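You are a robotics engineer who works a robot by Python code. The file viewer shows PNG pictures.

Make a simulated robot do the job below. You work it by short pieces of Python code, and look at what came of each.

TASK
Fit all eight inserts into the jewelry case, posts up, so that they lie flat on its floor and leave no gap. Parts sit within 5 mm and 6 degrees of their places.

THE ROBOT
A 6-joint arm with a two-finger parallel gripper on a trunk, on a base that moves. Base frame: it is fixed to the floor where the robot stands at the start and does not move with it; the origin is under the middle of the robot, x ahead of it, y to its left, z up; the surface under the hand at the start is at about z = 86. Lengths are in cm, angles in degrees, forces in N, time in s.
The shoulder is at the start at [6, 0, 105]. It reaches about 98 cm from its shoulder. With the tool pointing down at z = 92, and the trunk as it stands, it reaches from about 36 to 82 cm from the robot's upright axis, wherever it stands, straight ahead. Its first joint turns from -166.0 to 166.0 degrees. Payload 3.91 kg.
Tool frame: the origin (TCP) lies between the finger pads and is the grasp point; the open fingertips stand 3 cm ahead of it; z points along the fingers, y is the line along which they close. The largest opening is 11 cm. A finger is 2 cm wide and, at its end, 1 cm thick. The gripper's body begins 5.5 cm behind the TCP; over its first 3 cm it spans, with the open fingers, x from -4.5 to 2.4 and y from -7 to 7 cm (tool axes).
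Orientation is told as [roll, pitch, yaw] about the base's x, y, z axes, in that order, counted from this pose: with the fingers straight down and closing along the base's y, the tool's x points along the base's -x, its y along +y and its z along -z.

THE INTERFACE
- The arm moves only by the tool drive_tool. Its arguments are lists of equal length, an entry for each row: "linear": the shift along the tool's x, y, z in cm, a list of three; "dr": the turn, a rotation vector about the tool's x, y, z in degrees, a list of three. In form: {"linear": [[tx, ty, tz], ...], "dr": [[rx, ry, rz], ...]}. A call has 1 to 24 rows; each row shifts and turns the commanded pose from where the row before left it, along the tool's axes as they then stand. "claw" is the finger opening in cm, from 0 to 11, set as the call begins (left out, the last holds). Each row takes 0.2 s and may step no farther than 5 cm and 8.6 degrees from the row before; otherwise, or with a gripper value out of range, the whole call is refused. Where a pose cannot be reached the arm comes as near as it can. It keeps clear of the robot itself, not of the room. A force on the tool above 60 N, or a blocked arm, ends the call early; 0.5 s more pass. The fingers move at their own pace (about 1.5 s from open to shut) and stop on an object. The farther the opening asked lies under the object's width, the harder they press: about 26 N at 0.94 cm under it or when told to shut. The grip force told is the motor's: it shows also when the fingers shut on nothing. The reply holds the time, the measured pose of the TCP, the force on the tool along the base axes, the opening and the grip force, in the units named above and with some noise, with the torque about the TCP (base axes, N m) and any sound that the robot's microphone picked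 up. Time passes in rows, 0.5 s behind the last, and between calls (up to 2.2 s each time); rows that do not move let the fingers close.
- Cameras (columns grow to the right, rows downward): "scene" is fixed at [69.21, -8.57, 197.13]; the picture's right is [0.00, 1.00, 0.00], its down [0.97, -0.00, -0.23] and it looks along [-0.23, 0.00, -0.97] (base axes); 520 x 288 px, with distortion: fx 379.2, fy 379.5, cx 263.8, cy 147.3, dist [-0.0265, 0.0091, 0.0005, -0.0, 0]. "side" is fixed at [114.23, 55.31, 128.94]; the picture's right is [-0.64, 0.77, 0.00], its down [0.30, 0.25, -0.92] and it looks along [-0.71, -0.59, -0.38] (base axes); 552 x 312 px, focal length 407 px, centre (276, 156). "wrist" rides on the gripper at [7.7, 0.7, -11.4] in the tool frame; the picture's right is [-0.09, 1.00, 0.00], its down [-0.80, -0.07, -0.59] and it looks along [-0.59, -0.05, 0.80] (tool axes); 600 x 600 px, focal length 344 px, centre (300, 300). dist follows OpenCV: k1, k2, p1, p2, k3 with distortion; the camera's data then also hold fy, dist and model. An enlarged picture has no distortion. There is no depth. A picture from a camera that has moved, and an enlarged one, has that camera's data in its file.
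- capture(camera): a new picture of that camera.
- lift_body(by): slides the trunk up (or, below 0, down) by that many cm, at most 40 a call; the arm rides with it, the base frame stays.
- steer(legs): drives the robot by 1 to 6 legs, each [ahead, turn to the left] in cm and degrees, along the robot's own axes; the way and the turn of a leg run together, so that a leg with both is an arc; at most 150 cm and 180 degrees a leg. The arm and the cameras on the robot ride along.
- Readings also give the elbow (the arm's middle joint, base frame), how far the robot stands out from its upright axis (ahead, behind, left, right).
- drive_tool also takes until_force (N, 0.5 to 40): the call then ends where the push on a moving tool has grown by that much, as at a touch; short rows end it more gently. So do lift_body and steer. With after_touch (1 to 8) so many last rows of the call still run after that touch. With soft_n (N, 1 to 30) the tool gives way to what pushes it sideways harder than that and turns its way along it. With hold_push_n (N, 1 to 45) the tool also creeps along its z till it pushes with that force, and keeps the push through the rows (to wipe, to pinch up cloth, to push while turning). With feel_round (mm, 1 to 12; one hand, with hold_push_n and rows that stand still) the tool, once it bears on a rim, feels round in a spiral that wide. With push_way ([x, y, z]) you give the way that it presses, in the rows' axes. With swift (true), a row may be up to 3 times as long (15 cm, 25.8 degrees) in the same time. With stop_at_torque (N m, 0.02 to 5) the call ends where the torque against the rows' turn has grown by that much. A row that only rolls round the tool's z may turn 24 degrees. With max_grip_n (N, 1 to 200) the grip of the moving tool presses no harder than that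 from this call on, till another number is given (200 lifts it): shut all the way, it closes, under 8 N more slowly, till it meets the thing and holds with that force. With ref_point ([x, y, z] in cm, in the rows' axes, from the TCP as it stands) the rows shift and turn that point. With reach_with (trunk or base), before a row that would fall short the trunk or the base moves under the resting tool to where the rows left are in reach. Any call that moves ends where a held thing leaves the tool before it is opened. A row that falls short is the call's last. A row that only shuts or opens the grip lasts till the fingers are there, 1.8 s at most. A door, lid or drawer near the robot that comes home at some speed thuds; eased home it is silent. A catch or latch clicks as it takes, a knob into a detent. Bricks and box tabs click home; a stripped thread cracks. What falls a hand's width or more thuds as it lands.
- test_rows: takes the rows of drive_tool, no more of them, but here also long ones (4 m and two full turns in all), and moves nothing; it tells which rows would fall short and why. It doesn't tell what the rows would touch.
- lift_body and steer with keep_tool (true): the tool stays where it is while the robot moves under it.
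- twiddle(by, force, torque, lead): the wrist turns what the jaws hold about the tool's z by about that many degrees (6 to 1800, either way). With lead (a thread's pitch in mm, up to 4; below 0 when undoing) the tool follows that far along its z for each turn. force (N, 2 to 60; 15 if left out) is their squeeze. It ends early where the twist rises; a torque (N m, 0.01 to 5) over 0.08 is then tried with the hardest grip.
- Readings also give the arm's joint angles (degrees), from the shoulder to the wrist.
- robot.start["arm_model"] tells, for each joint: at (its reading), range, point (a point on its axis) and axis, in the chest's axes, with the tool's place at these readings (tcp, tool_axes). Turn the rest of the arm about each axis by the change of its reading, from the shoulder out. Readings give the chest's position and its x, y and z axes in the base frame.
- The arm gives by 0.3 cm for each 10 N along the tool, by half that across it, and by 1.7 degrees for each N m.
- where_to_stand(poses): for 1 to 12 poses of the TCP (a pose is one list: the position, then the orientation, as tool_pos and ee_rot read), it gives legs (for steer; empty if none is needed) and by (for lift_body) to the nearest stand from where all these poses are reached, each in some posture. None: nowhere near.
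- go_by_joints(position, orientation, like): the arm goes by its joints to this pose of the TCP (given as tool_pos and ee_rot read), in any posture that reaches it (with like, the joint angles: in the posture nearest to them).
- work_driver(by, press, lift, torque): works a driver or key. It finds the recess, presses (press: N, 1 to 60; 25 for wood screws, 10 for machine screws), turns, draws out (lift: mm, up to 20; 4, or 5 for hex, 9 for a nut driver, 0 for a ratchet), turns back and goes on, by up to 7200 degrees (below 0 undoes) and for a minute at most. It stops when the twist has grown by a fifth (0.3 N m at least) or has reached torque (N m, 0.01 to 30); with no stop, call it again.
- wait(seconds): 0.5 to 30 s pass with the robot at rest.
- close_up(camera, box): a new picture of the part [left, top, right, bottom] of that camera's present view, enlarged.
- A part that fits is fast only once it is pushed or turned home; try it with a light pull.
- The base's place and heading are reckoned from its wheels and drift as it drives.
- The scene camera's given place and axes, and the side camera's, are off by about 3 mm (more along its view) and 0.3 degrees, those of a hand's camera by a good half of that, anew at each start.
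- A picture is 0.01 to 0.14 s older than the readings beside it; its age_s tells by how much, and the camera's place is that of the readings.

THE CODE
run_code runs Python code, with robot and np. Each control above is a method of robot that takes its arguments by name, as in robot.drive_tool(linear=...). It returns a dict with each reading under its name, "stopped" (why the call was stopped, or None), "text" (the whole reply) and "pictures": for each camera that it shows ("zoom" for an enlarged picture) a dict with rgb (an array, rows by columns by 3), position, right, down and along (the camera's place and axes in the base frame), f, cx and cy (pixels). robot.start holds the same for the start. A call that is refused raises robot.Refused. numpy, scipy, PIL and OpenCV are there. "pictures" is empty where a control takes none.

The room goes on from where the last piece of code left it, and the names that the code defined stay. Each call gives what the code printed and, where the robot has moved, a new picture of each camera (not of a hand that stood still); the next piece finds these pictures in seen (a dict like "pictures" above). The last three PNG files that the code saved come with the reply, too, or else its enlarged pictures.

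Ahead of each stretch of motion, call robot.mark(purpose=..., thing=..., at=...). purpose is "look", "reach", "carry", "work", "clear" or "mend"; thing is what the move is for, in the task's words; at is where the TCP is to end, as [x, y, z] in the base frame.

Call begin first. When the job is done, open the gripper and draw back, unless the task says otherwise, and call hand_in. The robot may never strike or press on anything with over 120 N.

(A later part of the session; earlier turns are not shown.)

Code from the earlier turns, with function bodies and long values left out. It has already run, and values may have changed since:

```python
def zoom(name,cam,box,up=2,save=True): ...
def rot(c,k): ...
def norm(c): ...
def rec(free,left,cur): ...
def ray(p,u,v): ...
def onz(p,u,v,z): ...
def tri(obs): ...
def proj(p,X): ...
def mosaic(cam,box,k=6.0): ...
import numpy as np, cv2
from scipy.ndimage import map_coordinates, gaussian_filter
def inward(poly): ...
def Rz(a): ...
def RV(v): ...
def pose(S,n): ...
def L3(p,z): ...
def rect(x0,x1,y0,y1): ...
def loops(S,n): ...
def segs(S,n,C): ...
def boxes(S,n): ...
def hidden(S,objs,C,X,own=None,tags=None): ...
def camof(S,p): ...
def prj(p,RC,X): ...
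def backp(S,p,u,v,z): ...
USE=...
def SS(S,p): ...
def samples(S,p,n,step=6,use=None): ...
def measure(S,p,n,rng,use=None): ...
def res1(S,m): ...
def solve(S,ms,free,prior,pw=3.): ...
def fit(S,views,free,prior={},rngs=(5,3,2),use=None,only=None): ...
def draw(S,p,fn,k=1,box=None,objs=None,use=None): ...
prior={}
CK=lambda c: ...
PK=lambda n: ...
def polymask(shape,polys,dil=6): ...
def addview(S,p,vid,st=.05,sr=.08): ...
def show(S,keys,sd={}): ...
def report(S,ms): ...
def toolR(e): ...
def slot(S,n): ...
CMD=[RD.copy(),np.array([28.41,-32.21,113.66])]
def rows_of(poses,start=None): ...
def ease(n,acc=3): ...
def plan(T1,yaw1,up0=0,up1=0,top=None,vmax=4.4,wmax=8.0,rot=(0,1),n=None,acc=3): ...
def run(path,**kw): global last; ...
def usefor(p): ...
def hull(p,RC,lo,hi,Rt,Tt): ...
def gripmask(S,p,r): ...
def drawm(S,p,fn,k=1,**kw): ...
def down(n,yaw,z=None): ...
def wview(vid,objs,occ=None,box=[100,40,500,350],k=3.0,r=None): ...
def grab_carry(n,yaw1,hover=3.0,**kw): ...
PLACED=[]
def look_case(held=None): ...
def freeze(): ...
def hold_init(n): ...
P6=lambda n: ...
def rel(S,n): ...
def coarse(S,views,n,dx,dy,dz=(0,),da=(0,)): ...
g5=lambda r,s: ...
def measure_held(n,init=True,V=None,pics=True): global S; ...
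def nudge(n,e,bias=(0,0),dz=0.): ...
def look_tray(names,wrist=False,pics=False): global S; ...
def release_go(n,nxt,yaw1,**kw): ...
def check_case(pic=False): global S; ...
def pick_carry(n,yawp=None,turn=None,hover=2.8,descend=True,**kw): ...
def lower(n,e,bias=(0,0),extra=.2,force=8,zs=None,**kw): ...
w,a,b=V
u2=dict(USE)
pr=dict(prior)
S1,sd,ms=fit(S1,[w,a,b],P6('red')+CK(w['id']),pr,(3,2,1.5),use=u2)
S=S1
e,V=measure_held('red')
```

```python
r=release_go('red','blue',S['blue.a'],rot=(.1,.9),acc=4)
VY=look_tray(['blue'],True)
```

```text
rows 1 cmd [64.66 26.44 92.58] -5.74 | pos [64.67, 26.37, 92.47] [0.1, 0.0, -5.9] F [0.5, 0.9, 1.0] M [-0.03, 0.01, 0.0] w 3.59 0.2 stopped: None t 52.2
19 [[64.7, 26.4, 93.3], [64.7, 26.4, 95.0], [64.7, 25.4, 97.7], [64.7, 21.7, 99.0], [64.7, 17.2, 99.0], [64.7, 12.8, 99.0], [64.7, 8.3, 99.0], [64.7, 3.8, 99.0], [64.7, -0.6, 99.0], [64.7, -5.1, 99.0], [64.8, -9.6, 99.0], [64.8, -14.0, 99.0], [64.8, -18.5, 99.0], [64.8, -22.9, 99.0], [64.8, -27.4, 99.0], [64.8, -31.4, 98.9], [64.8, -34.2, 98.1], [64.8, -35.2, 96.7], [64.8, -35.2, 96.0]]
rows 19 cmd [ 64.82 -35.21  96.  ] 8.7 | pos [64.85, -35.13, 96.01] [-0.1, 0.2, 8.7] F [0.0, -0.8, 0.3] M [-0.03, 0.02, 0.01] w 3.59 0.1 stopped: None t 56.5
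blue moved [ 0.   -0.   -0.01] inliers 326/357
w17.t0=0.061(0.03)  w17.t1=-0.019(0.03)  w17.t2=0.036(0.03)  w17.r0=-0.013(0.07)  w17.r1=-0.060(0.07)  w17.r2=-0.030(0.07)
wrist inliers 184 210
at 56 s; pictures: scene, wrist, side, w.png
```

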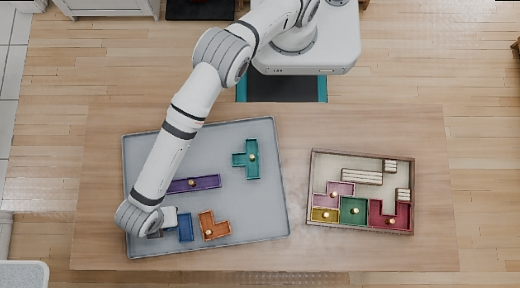

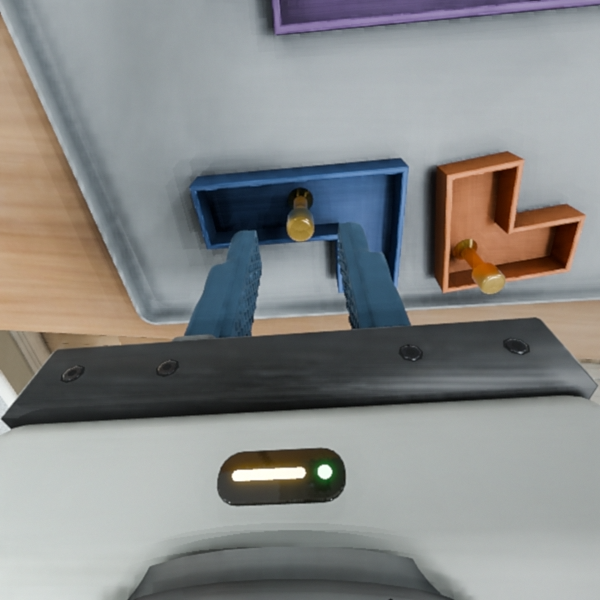

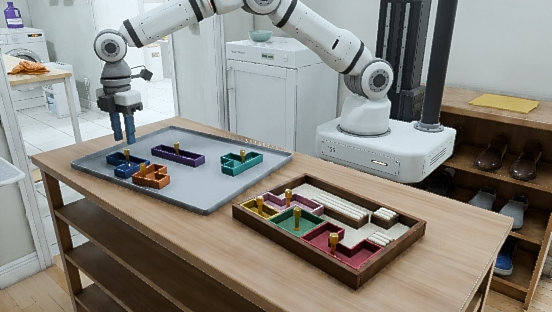

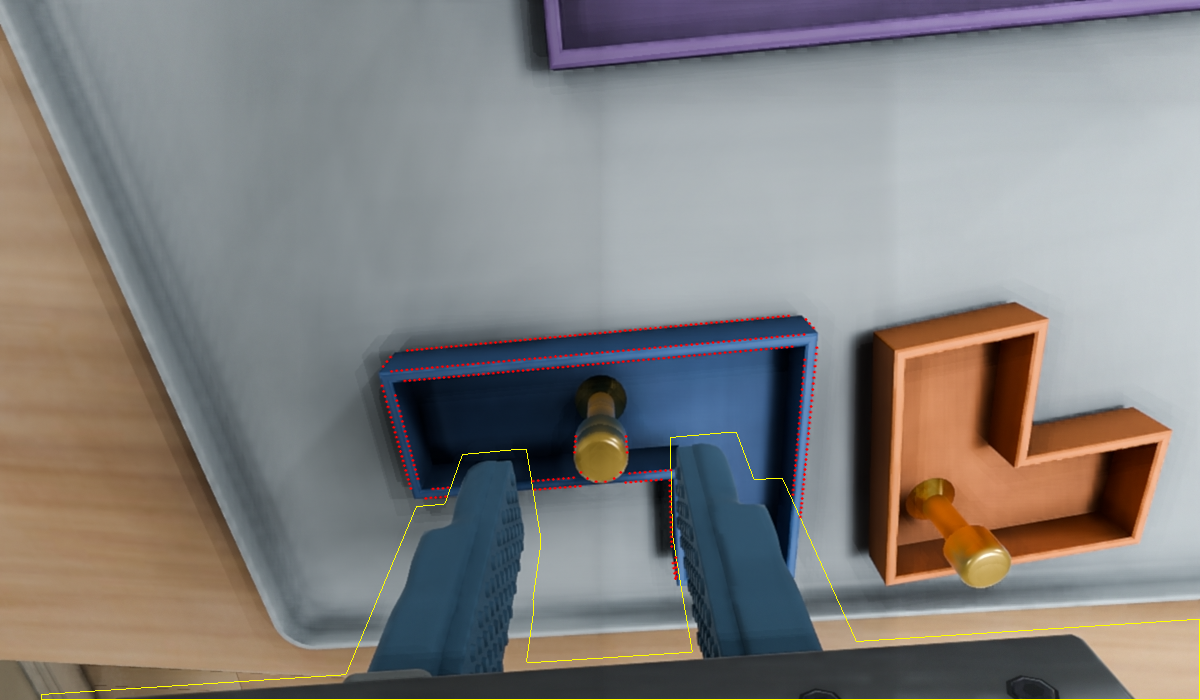

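```python
r=pick_carry('blue',rot=(.1,.9),acc=4)
e,V=measure_held('blue')
```

```text
case [ 0.01  0.01 -0.03] inliers 1517/1765
green [0.056 0.083 0.193] inliers 392/454
yellow [ 0.014  0.061 -0.136] inliers 297/308
pink [ 0.06  -0.02  -0.231] inliers 452/484
red [-0.02   0.09   0.006] inliers 729/744
rows 5 cmd [ 64.82 -35.21  92.16] 8.7 | pos [64.88, -35.14, 92.27] [-0.1, 0.1, 8.7] F [-0.3, -0.1, 0.2] M [0.01, 0.0, -0.03] w 3.59 0.0 stopped: None t 57.9
still there: 164 183
rows 1 cmd [ 64.82 -35.21  92.16] 8.7 | pos [64.91, -35.14, 92.24] [-0.1, 0.1, 8.7] F [-0.8, -0.6, -0.6] M [-0.01, 0.03, -0.01] w 1.25 26.0 stopped: None t 58.8
19 [[64.8, -35.2, 92.9], [64.8, -35.2, 94.7], [64.8, -35.2, 97.7], [64.5, -32.7, 100.8], [63.8, -28.2, 101.3], [63.1, -23.6, 101.3], [62.5, -19.0, 101.3], [61.8, -14.5, 101.3], [61.1, -9.9, 101.3], [60.4, -5.3, 101.3], [59.8, -0.7, 101.3], [59.1, 3.9, 101.3], [58.4, 8.5, 101.3], [57.8, 13.0, 101.3], [57.1, 17.6, 101.3], [56.5, 21.6, 100.5], [56.3, 23.2, 98.0], [56.3, 23.2, 96.2], [56.3, 23.2, 95.5]]
rows 19 cmd [56.27 23.18 95.5 ] -5.86 | pos [56.28, 23.17, 95.37] [0.1, -0.1, -5.7] F [0.1, 1.0, -0.7] M [0.01, -0.01, 0.03] w 1.25 25.8 stopped: None t 63.1
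fixed cams [-0.103  0.034  2.801  0.073  0.134 -0.184]
wrist      [-1.260e-01  1.000e-03  2.786e+00  5.500e-02  9.300e-02 -1.750e-01]
all        [-0.13   0.012  2.786  0.064  0.103 -0.178]
blue.x=56.153(0.01)  blue.y=23.207(0.01)  blue.a=-5.801(0.11)  blue.z=89.795(0.01)  blue.rx=0.103(0.12)  blue.ry=-0.178(0.16)  case.x=55.873(0.01)  case.y=19.203(0.01)  case.a=-5.865(0.06)
   green [0.039 0.079 0.136] sd [0.01, 0.01, 0.21]
   yellow [ 0.002  0.058 -0.174] sd [0.01, 0.02, 0.27]
   pink [ 0.041 -0.022 -0.141] sd [0.01, 0.01, 0.14]
   red [-0.031  0.084  0.005] sd [0.01, 0.01, 0.12]
piece - cmd [-0.114  0.028 -5.706]
at 63 s; pictures: scene, wrist, side, w.png, b.png
```

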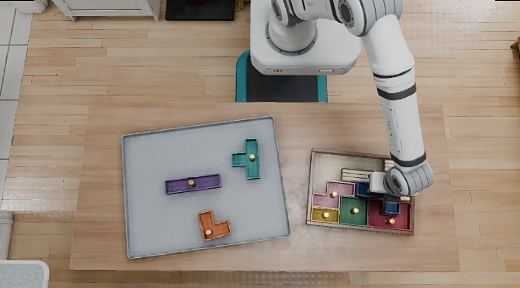

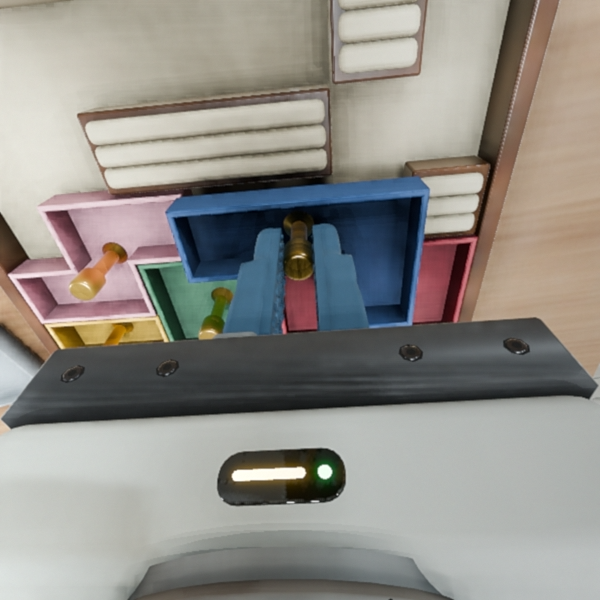

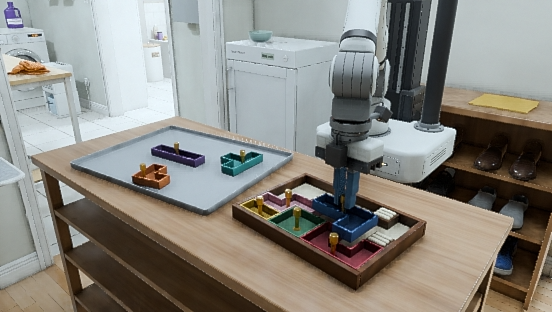

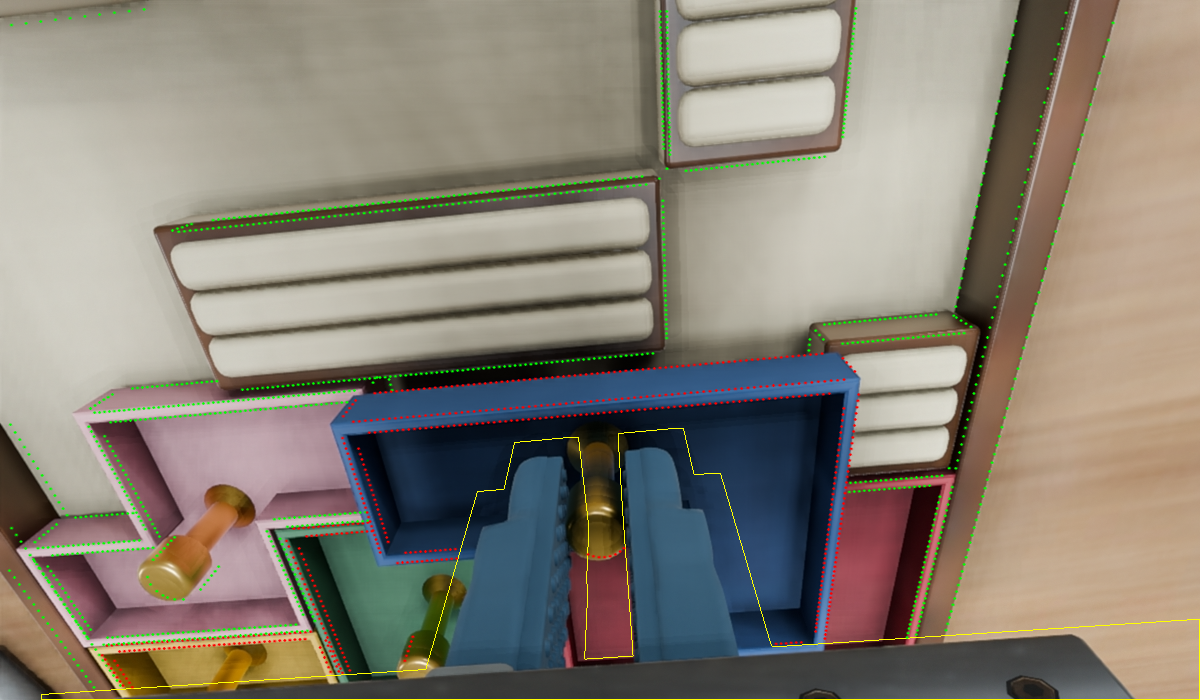

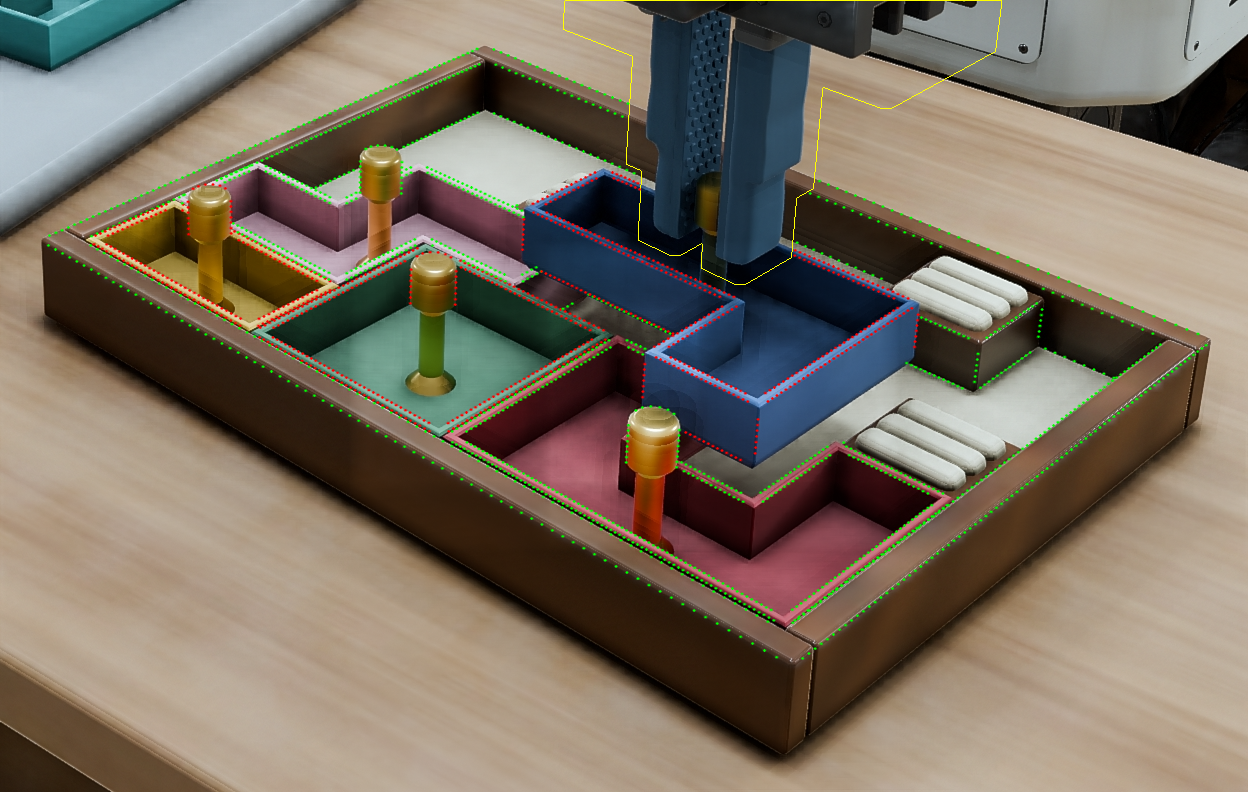

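```python
def coarse_view(S,p,objs,r=.35,s=.05):
    vid=p['id']; S=dict(S)
    for k in CK(vid): S[k]=0.
    if 'gx' not in p:
        g=gaussian_filter(np.sqrt(p['rgb'].astype(np.float32)+8)*16,(1,1,0)); p['gy'],p['gx']=np.gradient(g,axis=(0,1))
    RC=camof(S,p); X=[];NN=[]
    for n in objs:
        I,T,uv,N,tg=samples(S,p,n,12); A,B,_=segs(S,n,RC[1])
        if len(I): X.append(A[I]+(B[I]-A[I])*T[:,None]); NN.append(N)
    X=np.vstack(X);N=np.vstack(NN); G=np.array([[x,y,z] for x in g5(r,s) for y in g5(r,s) for z in g5(r,s)])
    uv=prj(p,RC,X[None]-G[:,None]); h,w=p['rgb'].shape[:2]
    u=np.clip(uv[...,0].astype(int),0,w-1);v=np.clip(uv[...,1].astype(int),0,h-1)
    sc=np.sqrt(np.linalg.norm(p['gx'][v,u]*N[None,:,:1]+p['gy'][v,u]*N[None,:,1:],axis=2)).sum(1)
    for i in range(3): S[vid+'.t%d'%i]=G[sc.argmax()][i]; prior[vid+'.t%d'%i]=(0,.12); prior[vid+'.r%d'%i]=(0,.15)
    return S
def measure_held(n,init=True,V=None,pics=True):
    global S
    if init: hold_init(n)
    w,a,b=V or look_case(n); vid=w['id']
    S1=coarse_view(S,w,['case']+PLACED)
    oth=sum([PK(m) for m in PLACED],[]); pr=dict(prior,**{k:(S[k],.2 if k[-1]!='a' else 1.) for k in oth}); pr.update({n+'.rx':(0,.7),n+'.ry':(0,.7)})
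    S1,sd,ms=fit(S1,[a,b],PK('case')+oth,pr,(3,2),only=['case']+PLACED)
    S1,sd,ms=fit(S1,[w],CK(vid),pr,(4,3,2),only=['case']+PLACED); show(S1,CK(vid),sd)
    S1=coarse(S1,[w,a,b],n,g5(.3,.05),g5(.3,.05),g5(.25,.05),g5(1.5,.5))
    S2,sd,ms=fit(S1,[a,b],P6(n),pr,(2.5,2),only=[n]); print('fixed cams',rel(S2,n).round(3))
    S2,sd,ms=fit(S1,[w],P6(n),pr,(3,2),only=[n]); print('wrist     ',rel(S2,n).round(3))
    S3,sd,ms=fit(S1,[w,a,b],P6(n)+PK('case')+oth+CK(vid),pr,(3,2)); print('all       ',rel(S3,n).round(3)); show(S3,P6(n)+PK('case'),sd)
    for m in PLACED: print('  ',m,rel(S3,m)[[0,1,3]].round(3))
    print('piece - cmd',(pose(S3,n)[1]-CMD[1]).round(3))
    S=S3
    if pics:
        drawm(S,w,'w.png'); drawm(S,b,'b.png')
    return rel(S,n),(w,a,b)
np.set_printoptions(suppress=True)
e,V=measure_held('blue',V=V)
```

```text
w18.t0=0.042(0.03)  w18.t1=0.112(0.04)  w18.t2=-0.137(0.02)  w18.r0=0.091(0.07)  w18.r1=-0.028(0.10)  w18.r2=-0.040(0.05)
fixed cams [-0.102  0.033  2.802  0.076  0.132 -0.185]
wrist      [-0.083  0.02   2.812  0.06   0.054 -0.317]
all        [-0.077  0.028  2.807  0.104  0.101 -0.201]
blue.x=56.184(0.01)  blue.y=23.221(0.01)  blue.a=-5.749(0.10)  blue.z=89.816(0.01)  blue.rx=0.101(0.12)  blue.ry=-0.201(0.16)  case.x=55.850(0.01)  case.y=19.206(0.01)  case.a=-5.853(0.06)
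   green [0.063 0.076 0.139]
   yellow [ 0.02   0.054 -0.174]
   pink [ 0.073 -0.022 -0.252]
   red [-0.005  0.082 -0.017]
piece - cmd [-0.083  0.042 -5.685]
at 63 s; pictures: w.png, b.png
```

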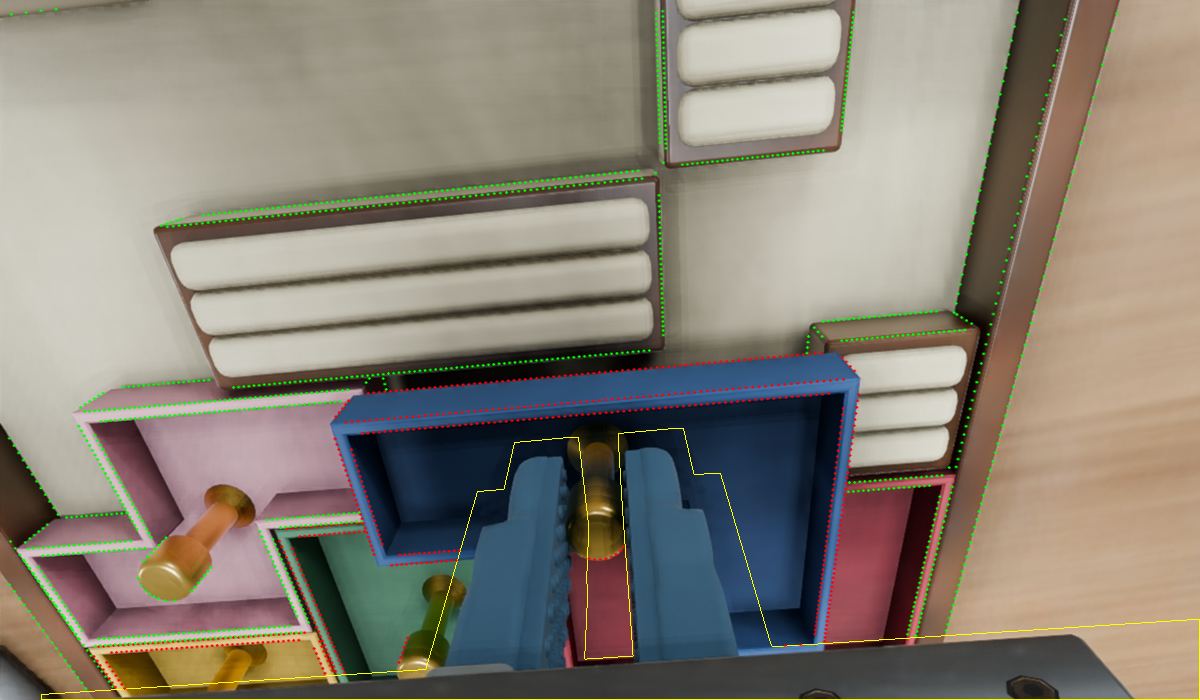

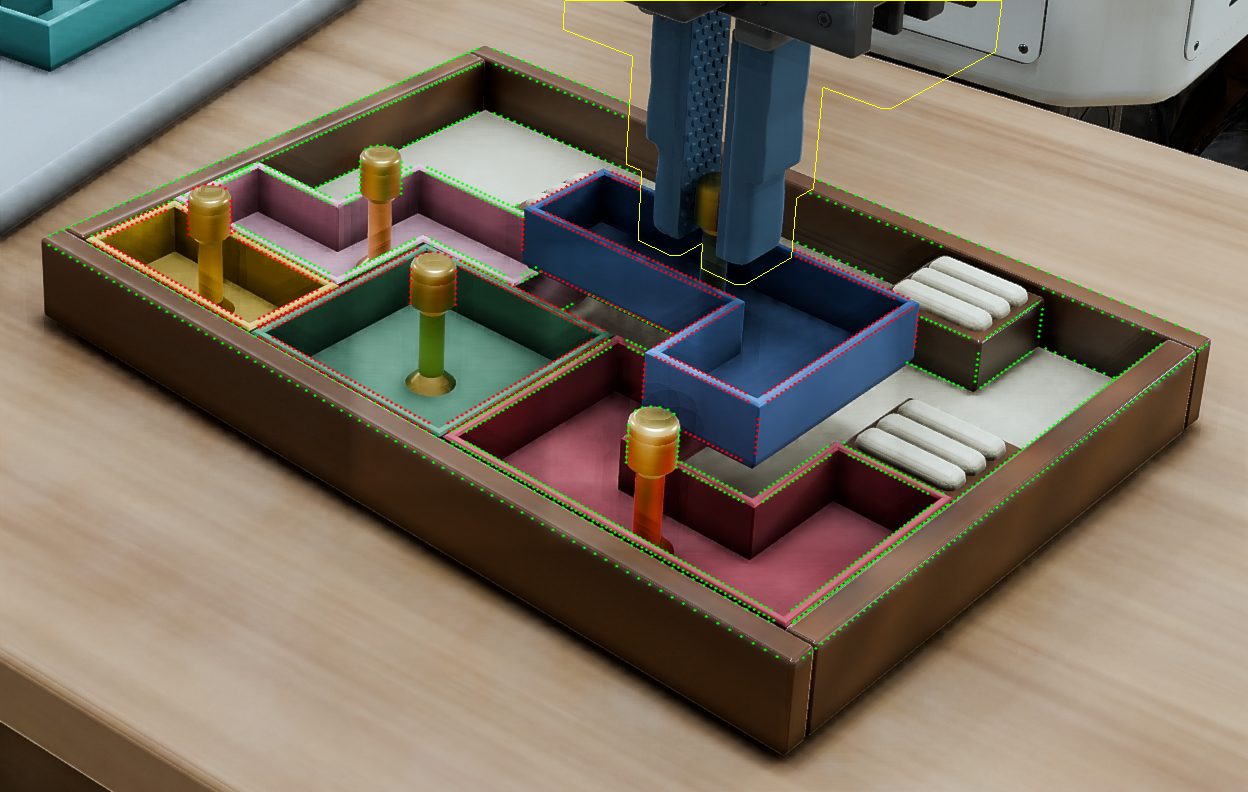

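```python
e2=e.copy(); e2[0]=-.085; e2[3]=.05
r=lower('blue',e2,bias=(-0.025,0.10))
e,V=measure_held('blue')
```

```text
rows 12 cmd [56.33 23.24 92.55] -5.91 | pos [56.41, 23.16, 92.78] [0.0, 0.0, -5.7] F [-0.5, 0.1, 1.2] M [-0.03, 0.03, -0.02] w 1.25 25.9 stopped: None t 65.6
expected floor at 92.69
w19.t0=0.021(0.03)  w19.t1=0.068(0.03)  w19.t2=0.005(0.02)  w19.r0=0.041(0.08)  w19.r1=-0.058(0.11)  w19.r2=-0.059(0.05)
fixed cams [-0.037  0.072 -0.002  0.081 -0.035 -0.108]
wrist      [-0.014  0.062  0.009  0.078  0.051 -0.366]
all        [-0.012  0.072  0.004  0.082 -0.062 -0.137]
blue.x=56.249(0.01)  blue.y=23.255(0.01)  blue.a=-5.772(0.10)  blue.z=87.013(0.01)  blue.rx=-0.062(0.11)  blue.ry=-0.137(0.18)  case.x=55.846(0.01)  case.y=19.203(0.01)  case.a=-5.855(0.06)
   green [0.061 0.08  0.15 ]
   yellow [ 0.024  0.057 -0.152]
   pink [ 0.079 -0.014 -0.276]
   red [-0.006  0.084 -0.01 ]
piece - cmd [-0.084  0.011 -5.542]
at 66 s; pictures: scene, wrist, side, w.png, b.png
```

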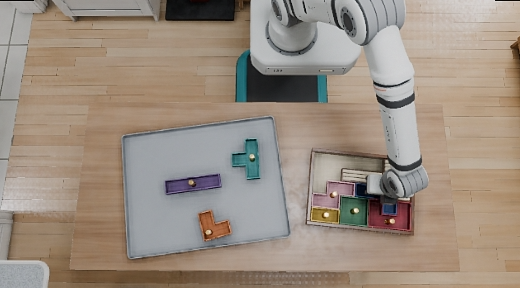

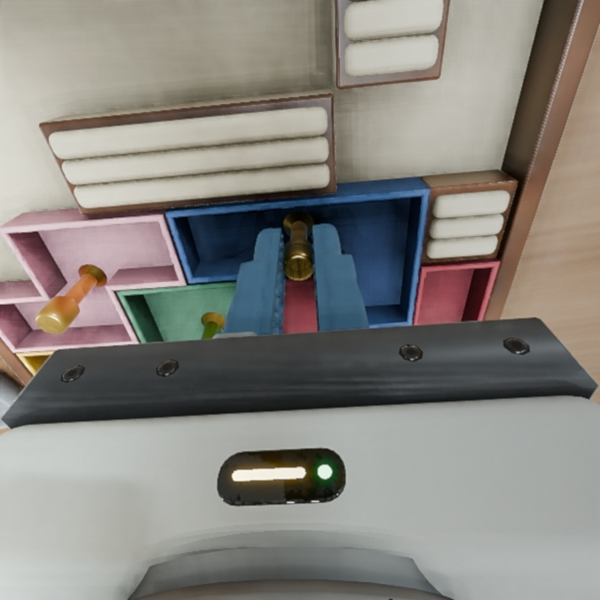

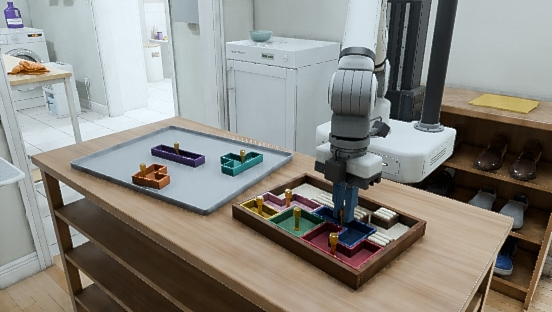

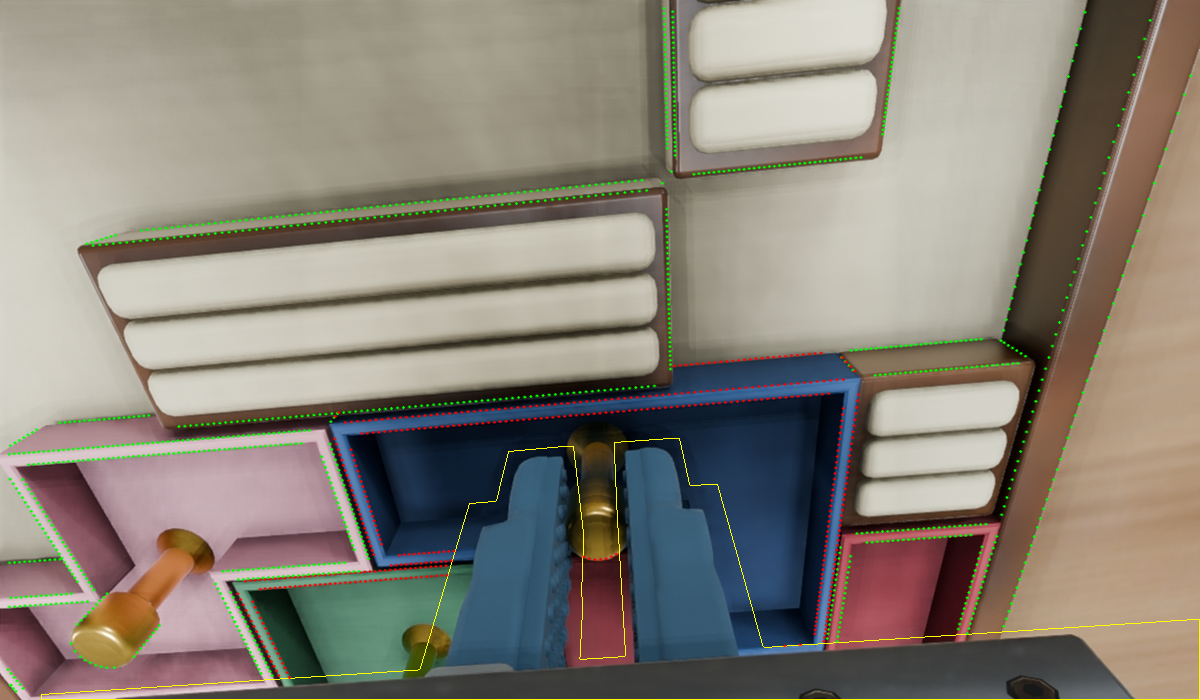

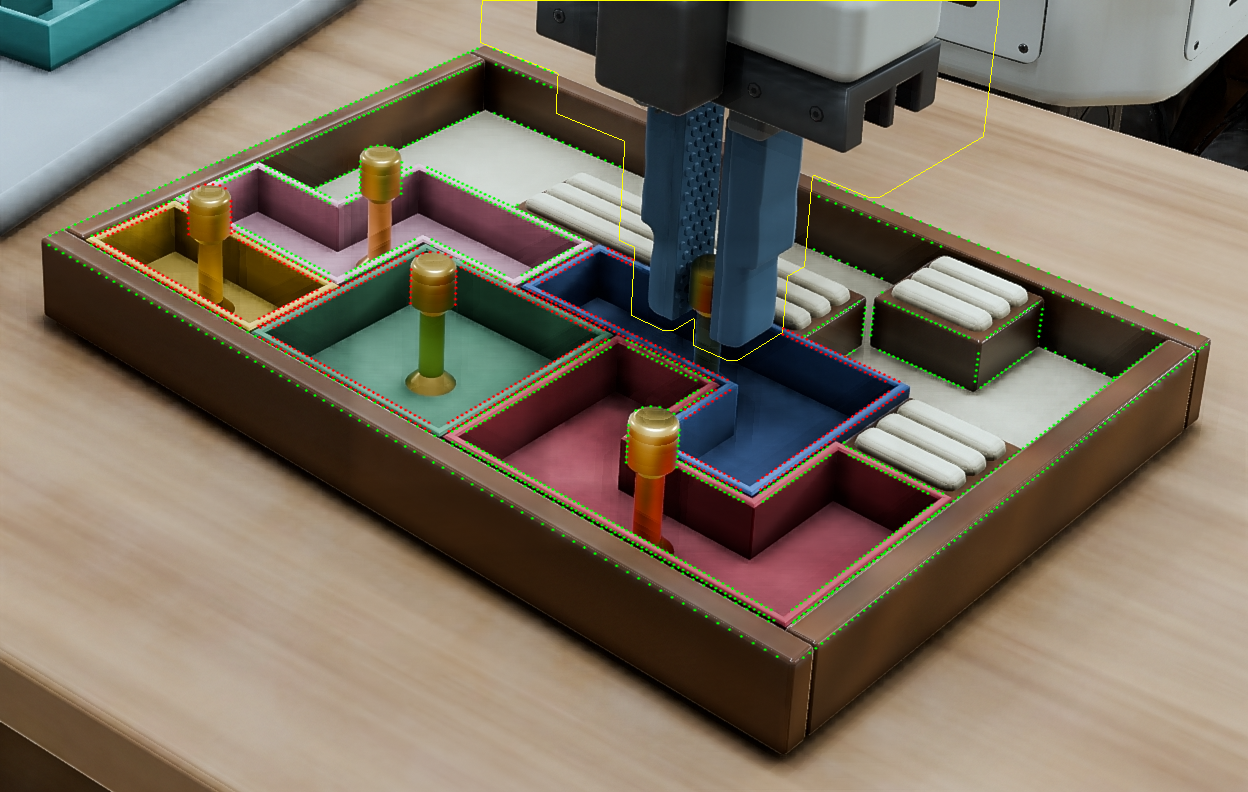

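```python
r=release_go('blue','orange',S['orange.a'],rot=(.1,.9),acc=4)
VY=look_tray(['orange'],True)
```

```text
rows 1 cmd [56.33 23.24 92.55] -5.91 | pos [56.43, 23.35, 92.48] [0.0, 0.0, -5.7] F [-0.4, 0.1, -0.4] M [-0.01, -0.02, -0.02] w 3.56 0.0 stopped: None t 66.4
16 [[56.3, 23.2, 93.2], [56.3, 23.2, 95.0], [56.6, 22.2, 97.6], [57.4, 18.6, 99.0], [58.5, 14.2, 99.0], [59.5, 9.9, 99.0], [60.5, 5.5, 99.0], [61.6, 1.2, 99.0], [62.6, -3.2, 99.0], [63.6, -7.6, 99.0], [64.7, -11.9, 99.0], [65.7, -16.3, 99.0], [66.6, -20.2, 98.9], [67.3, -22.9, 98.1], [67.5, -23.9, 96.7], [67.5, -23.9, 96.0]]
rows 16 cmd [ 67.53 -23.91  96.  ] 15.84 | pos [67.62, -23.9, 96.05] [0.0, 0.1, 15.7] F [-0.4, -0.8, 0.2] M [-0.01, 0.02, -0.01] w 3.56 0.1 stopped: None t 70.1
orange moved [-0.01 -0.01 -0.08] inliers 191/225
w20.t0=-0.032(0.03)  w20.t1=0.097(0.03)  w20.t2=-0.021(0.03)  w20.r0=0.081(0.07)  w20.r1=0.037(0.07)  w20.r2=0.012(0.07)
wrist inliers 198 206
at 70 s; pictures: scene, wrist, side, w.png
```

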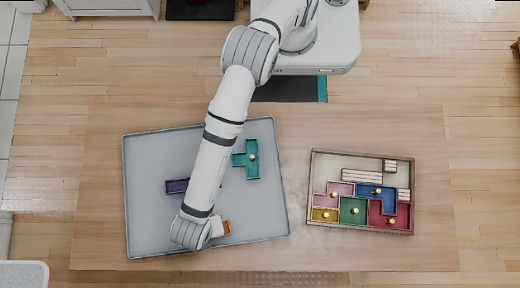

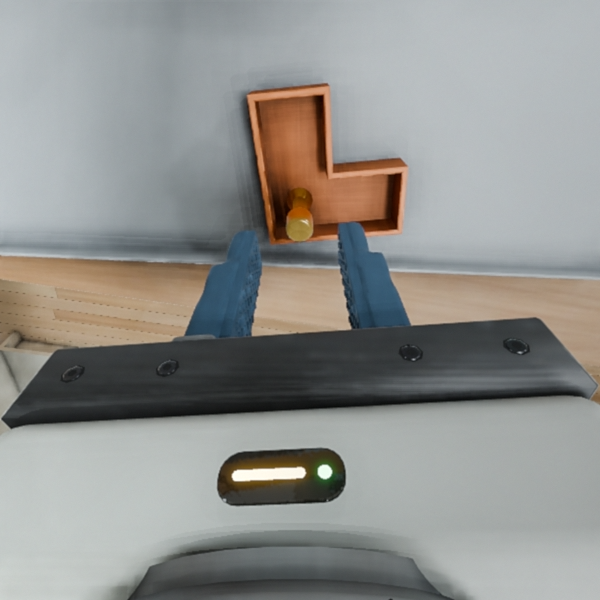

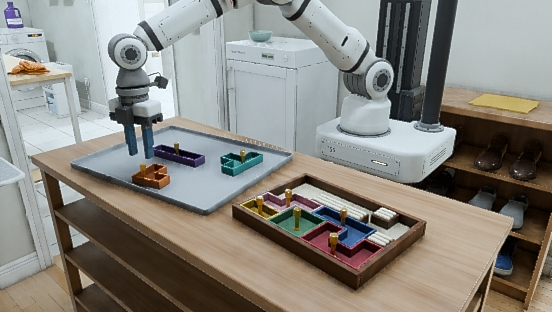

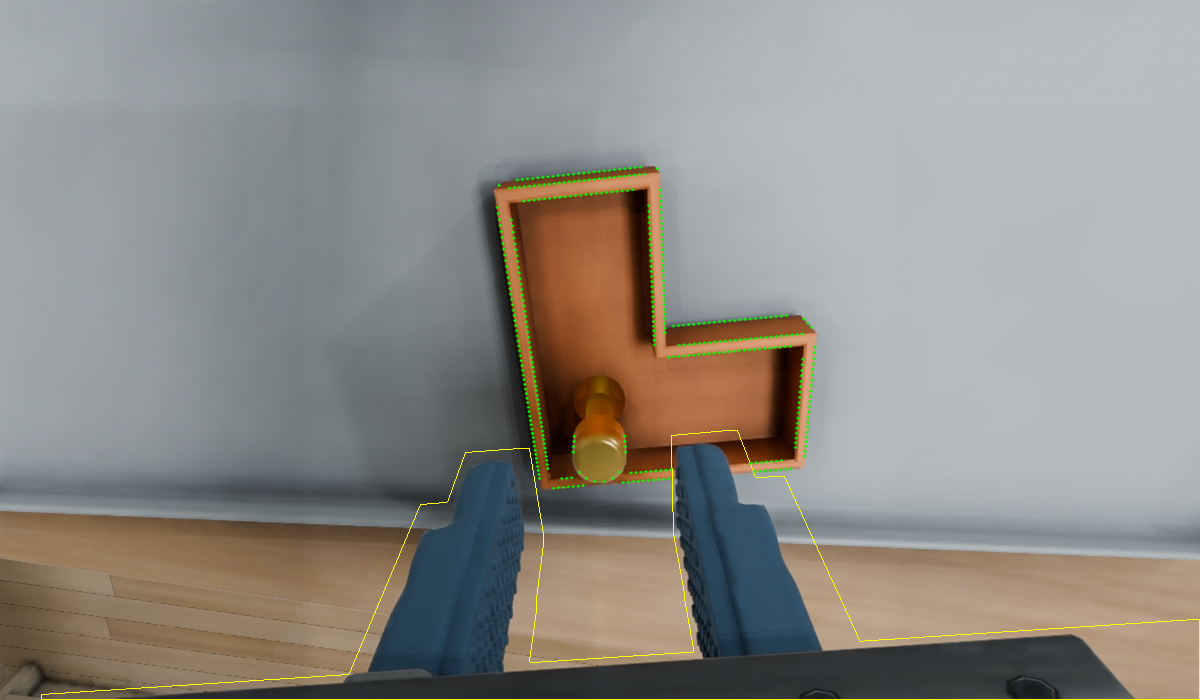

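```python
ZG=92.27
r=pick_carry('orange',rot=(.1,.88),acc=4)
e,V=measure_held('orange')
```

```text
case [ 0.01 -0.   -0.02] inliers 1434/1632
green [0.052 0.081 0.214] inliers 390/454
yellow [ 0.012  0.06  -0.134] inliers 297/308
pink [ 0.058 -0.018 -0.249] inliers 444/477
red [-0.023  0.087 -0.   ] inliers 711/726
blue [-0.034  0.078  0.123] inliers 502/537
rows 5 cmd [ 67.52 -23.92  92.27] 15.84 | pos [67.51, -23.89, 92.23] [0.0, 0.1, 15.7] F [-0.1, -0.5, 0.2] M [-0.03, 0.05, -0.01] w 3.56 0.1 stopped: None t 71.6
still there: 143 179
rows 1 cmd [ 67.52 -23.92  92.27] 15.84 | pos [67.53, -23.89, 92.19] [0.0, 0.1, 15.7] F [0.2, 0.0, -0.5] M [0.01, -0.02, 0.03] w 1.25 26.0 stopped: None t 72.3
19 [[67.5, -23.9, 92.9], [67.5, -23.9, 94.8], [67.5, -23.9, 97.7], [66.9, -21.7, 100.7], [65.8, -17.4, 101.3], [64.7, -13.0, 101.3], [63.5, -8.6, 101.3], [62.4, -4.3, 101.3], [61.3, 0.1, 101.3], [60.1, 4.5, 101.3], [59.0, 8.8, 101.3], [57.9, 13.2, 101.3], [56.7, 17.6, 101.3], [55.6, 21.9, 101.3], [54.5, 26.3, 101.3], [53.5, 30.1, 100.5], [53.1, 31.5, 98.1], [53.1, 31.5, 96.3], [53.1, 31.5, 95.6]]
rows 19 cmd [53.11 31.55 95.61] 84.21 | pos [53.08, 31.47, 95.62] [0.3, 0.0, 84.5] F [0.2, 0.0, -0.5] M [0.05, -0.02, 0.02] w 1.25 26.3 stopped: None t 76.6
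w21.t0=-0.230(0.03)  w21.t1=0.220(0.04)  w21.t2=0.033(0.02)  w21.r0=0.134(0.12)  w21.r1=0.070(0.09)  w21.r2=-0.054(0.06)
fixed cams [-0.213  0.003  2.756  0.376  0.04   0.131]
wrist      [-0.153  0.01   2.836  0.129  0.092  0.168]
all        [-0.157  0.027  2.792  0.152  0.178  0.219]
orange.x=52.941(0.02)  orange.y=31.587(0.01)  orange.a=84.318(0.15)  orange.z=89.801(0.02)  orange.rx=0.178(0.21)  orange.ry=0.219(0.23)  case.x=55.854(0.01)  case.y=19.199(0.01)  case.a=-5.835(0.06)
   green [0.057 0.08  0.181]
   yellow [ 0.011  0.058 -0.172]
   pink [ 0.058 -0.017 -0.286]
   red [-0.015  0.086 -0.047]
   blue [-0.02   0.083  0.051]
piece - cmd [-0.167  0.039 -5.808]
at 77 s; pictures: scene, wrist, side, w.png, b.png
```

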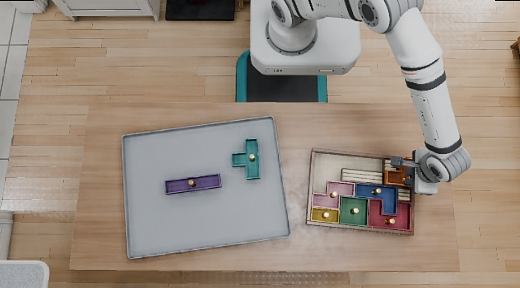

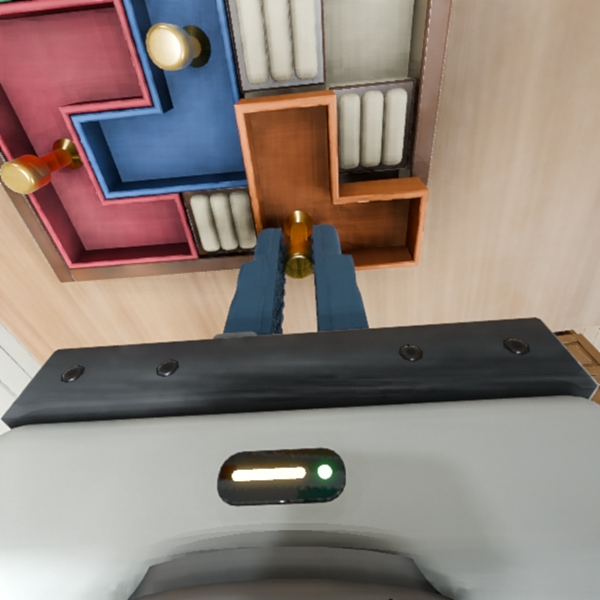

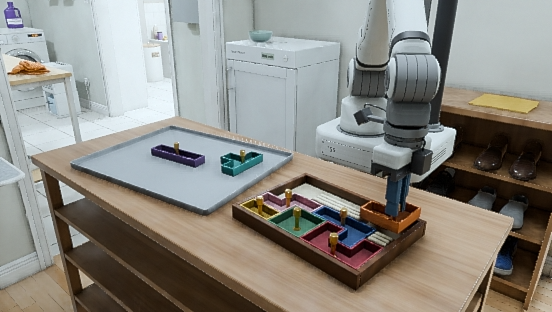

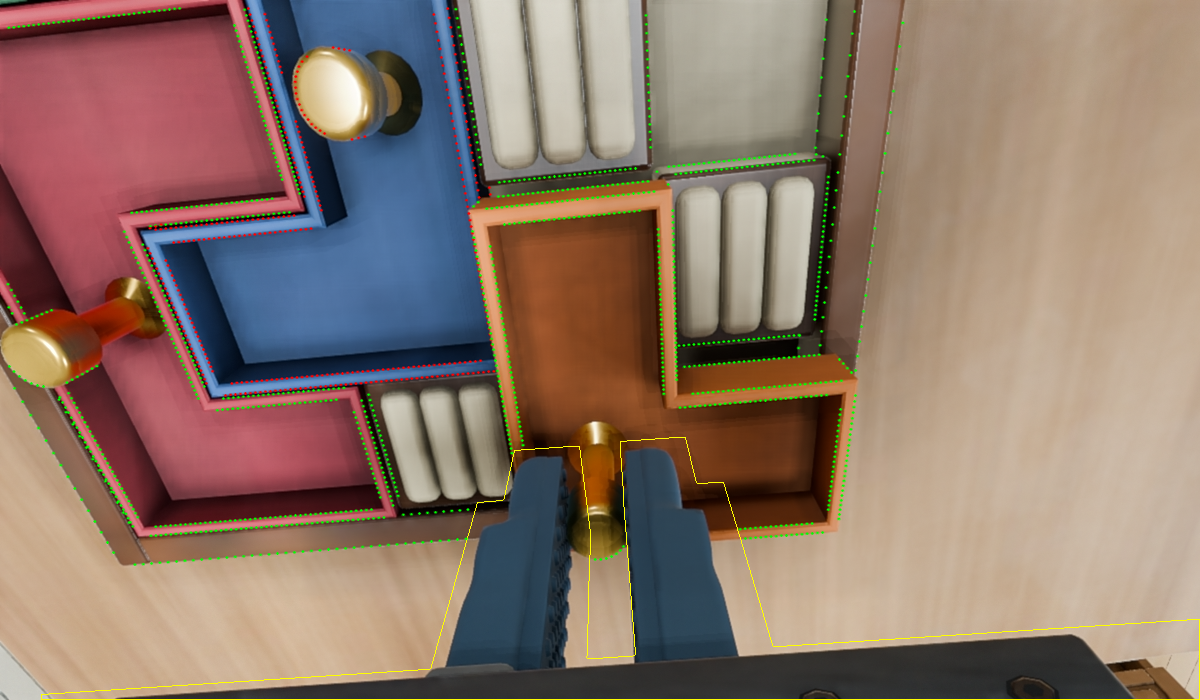

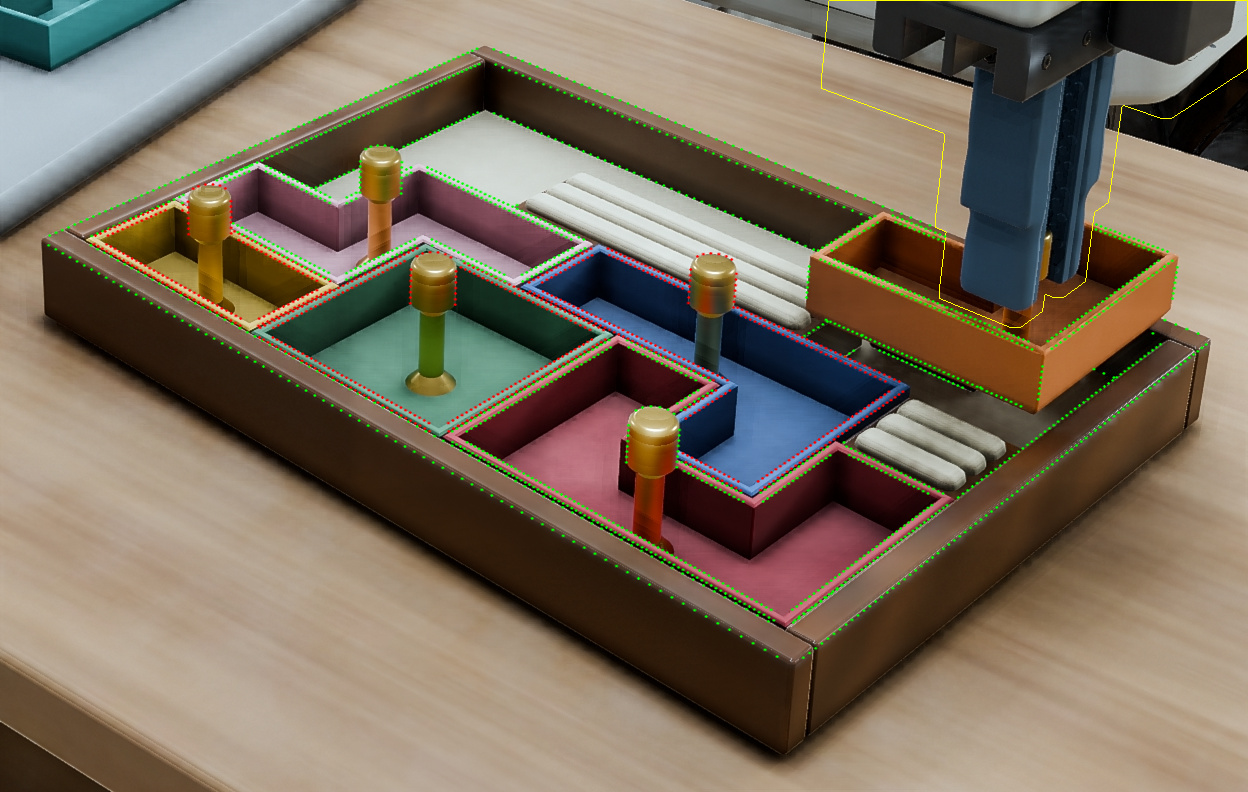

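```python
e2=e.copy(); e2[0]=-.165; e2[3]=.15
r=lower('orange',e2,bias=(-0.015,0.0))
e,V=measure_held('orange')
```

```text
rows 12 cmd [53.25 31.51 92.68] 84.06 | pos [53.24, 31.51, 92.87] [0.2, 0.1, 84.3] F [-1.3, 0.8, 2.5] M [-0.1, -0.03, -0.05] w 1.25 25.8 stopped: None t 79.1
expected floor at 92.82
w22.t0=-0.159(0.02)  w22.t1=0.256(0.03)  w22.t2=-0.056(0.02)  w22.r0=0.125(0.11)  w22.r1=0.008(0.09)  w22.r2=-0.003(0.06)
fixed cams [-0.044  0.071 -0.007  0.164  0.099  0.31 ]
wrist      [0.01  0.1   0.003 0.202 0.307 0.175]
all        [0.008 0.092 0.024 0.192 0.154 0.242]
orange.x=53.123(0.02)  orange.y=31.640(0.01)  orange.a=84.328(0.15)  orange.z=87.033(0.01)  orange.rx=0.154(0.21)  orange.ry=0.242(0.21)  case.x=55.858(0.01)  case.y=19.203(0.01)  case.a=-5.864(0.06)
   green [0.055 0.079 0.208]
   yellow [ 0.013  0.057 -0.143]
   pink [ 0.059 -0.02  -0.256]
   red [-0.023  0.082 -0.053]
   blue [-0.024  0.077  0.138]
piece - cmd [-0.132  0.134 -5.644]
at 79 s; pictures: scene, wrist, side, w.png, b.png
```

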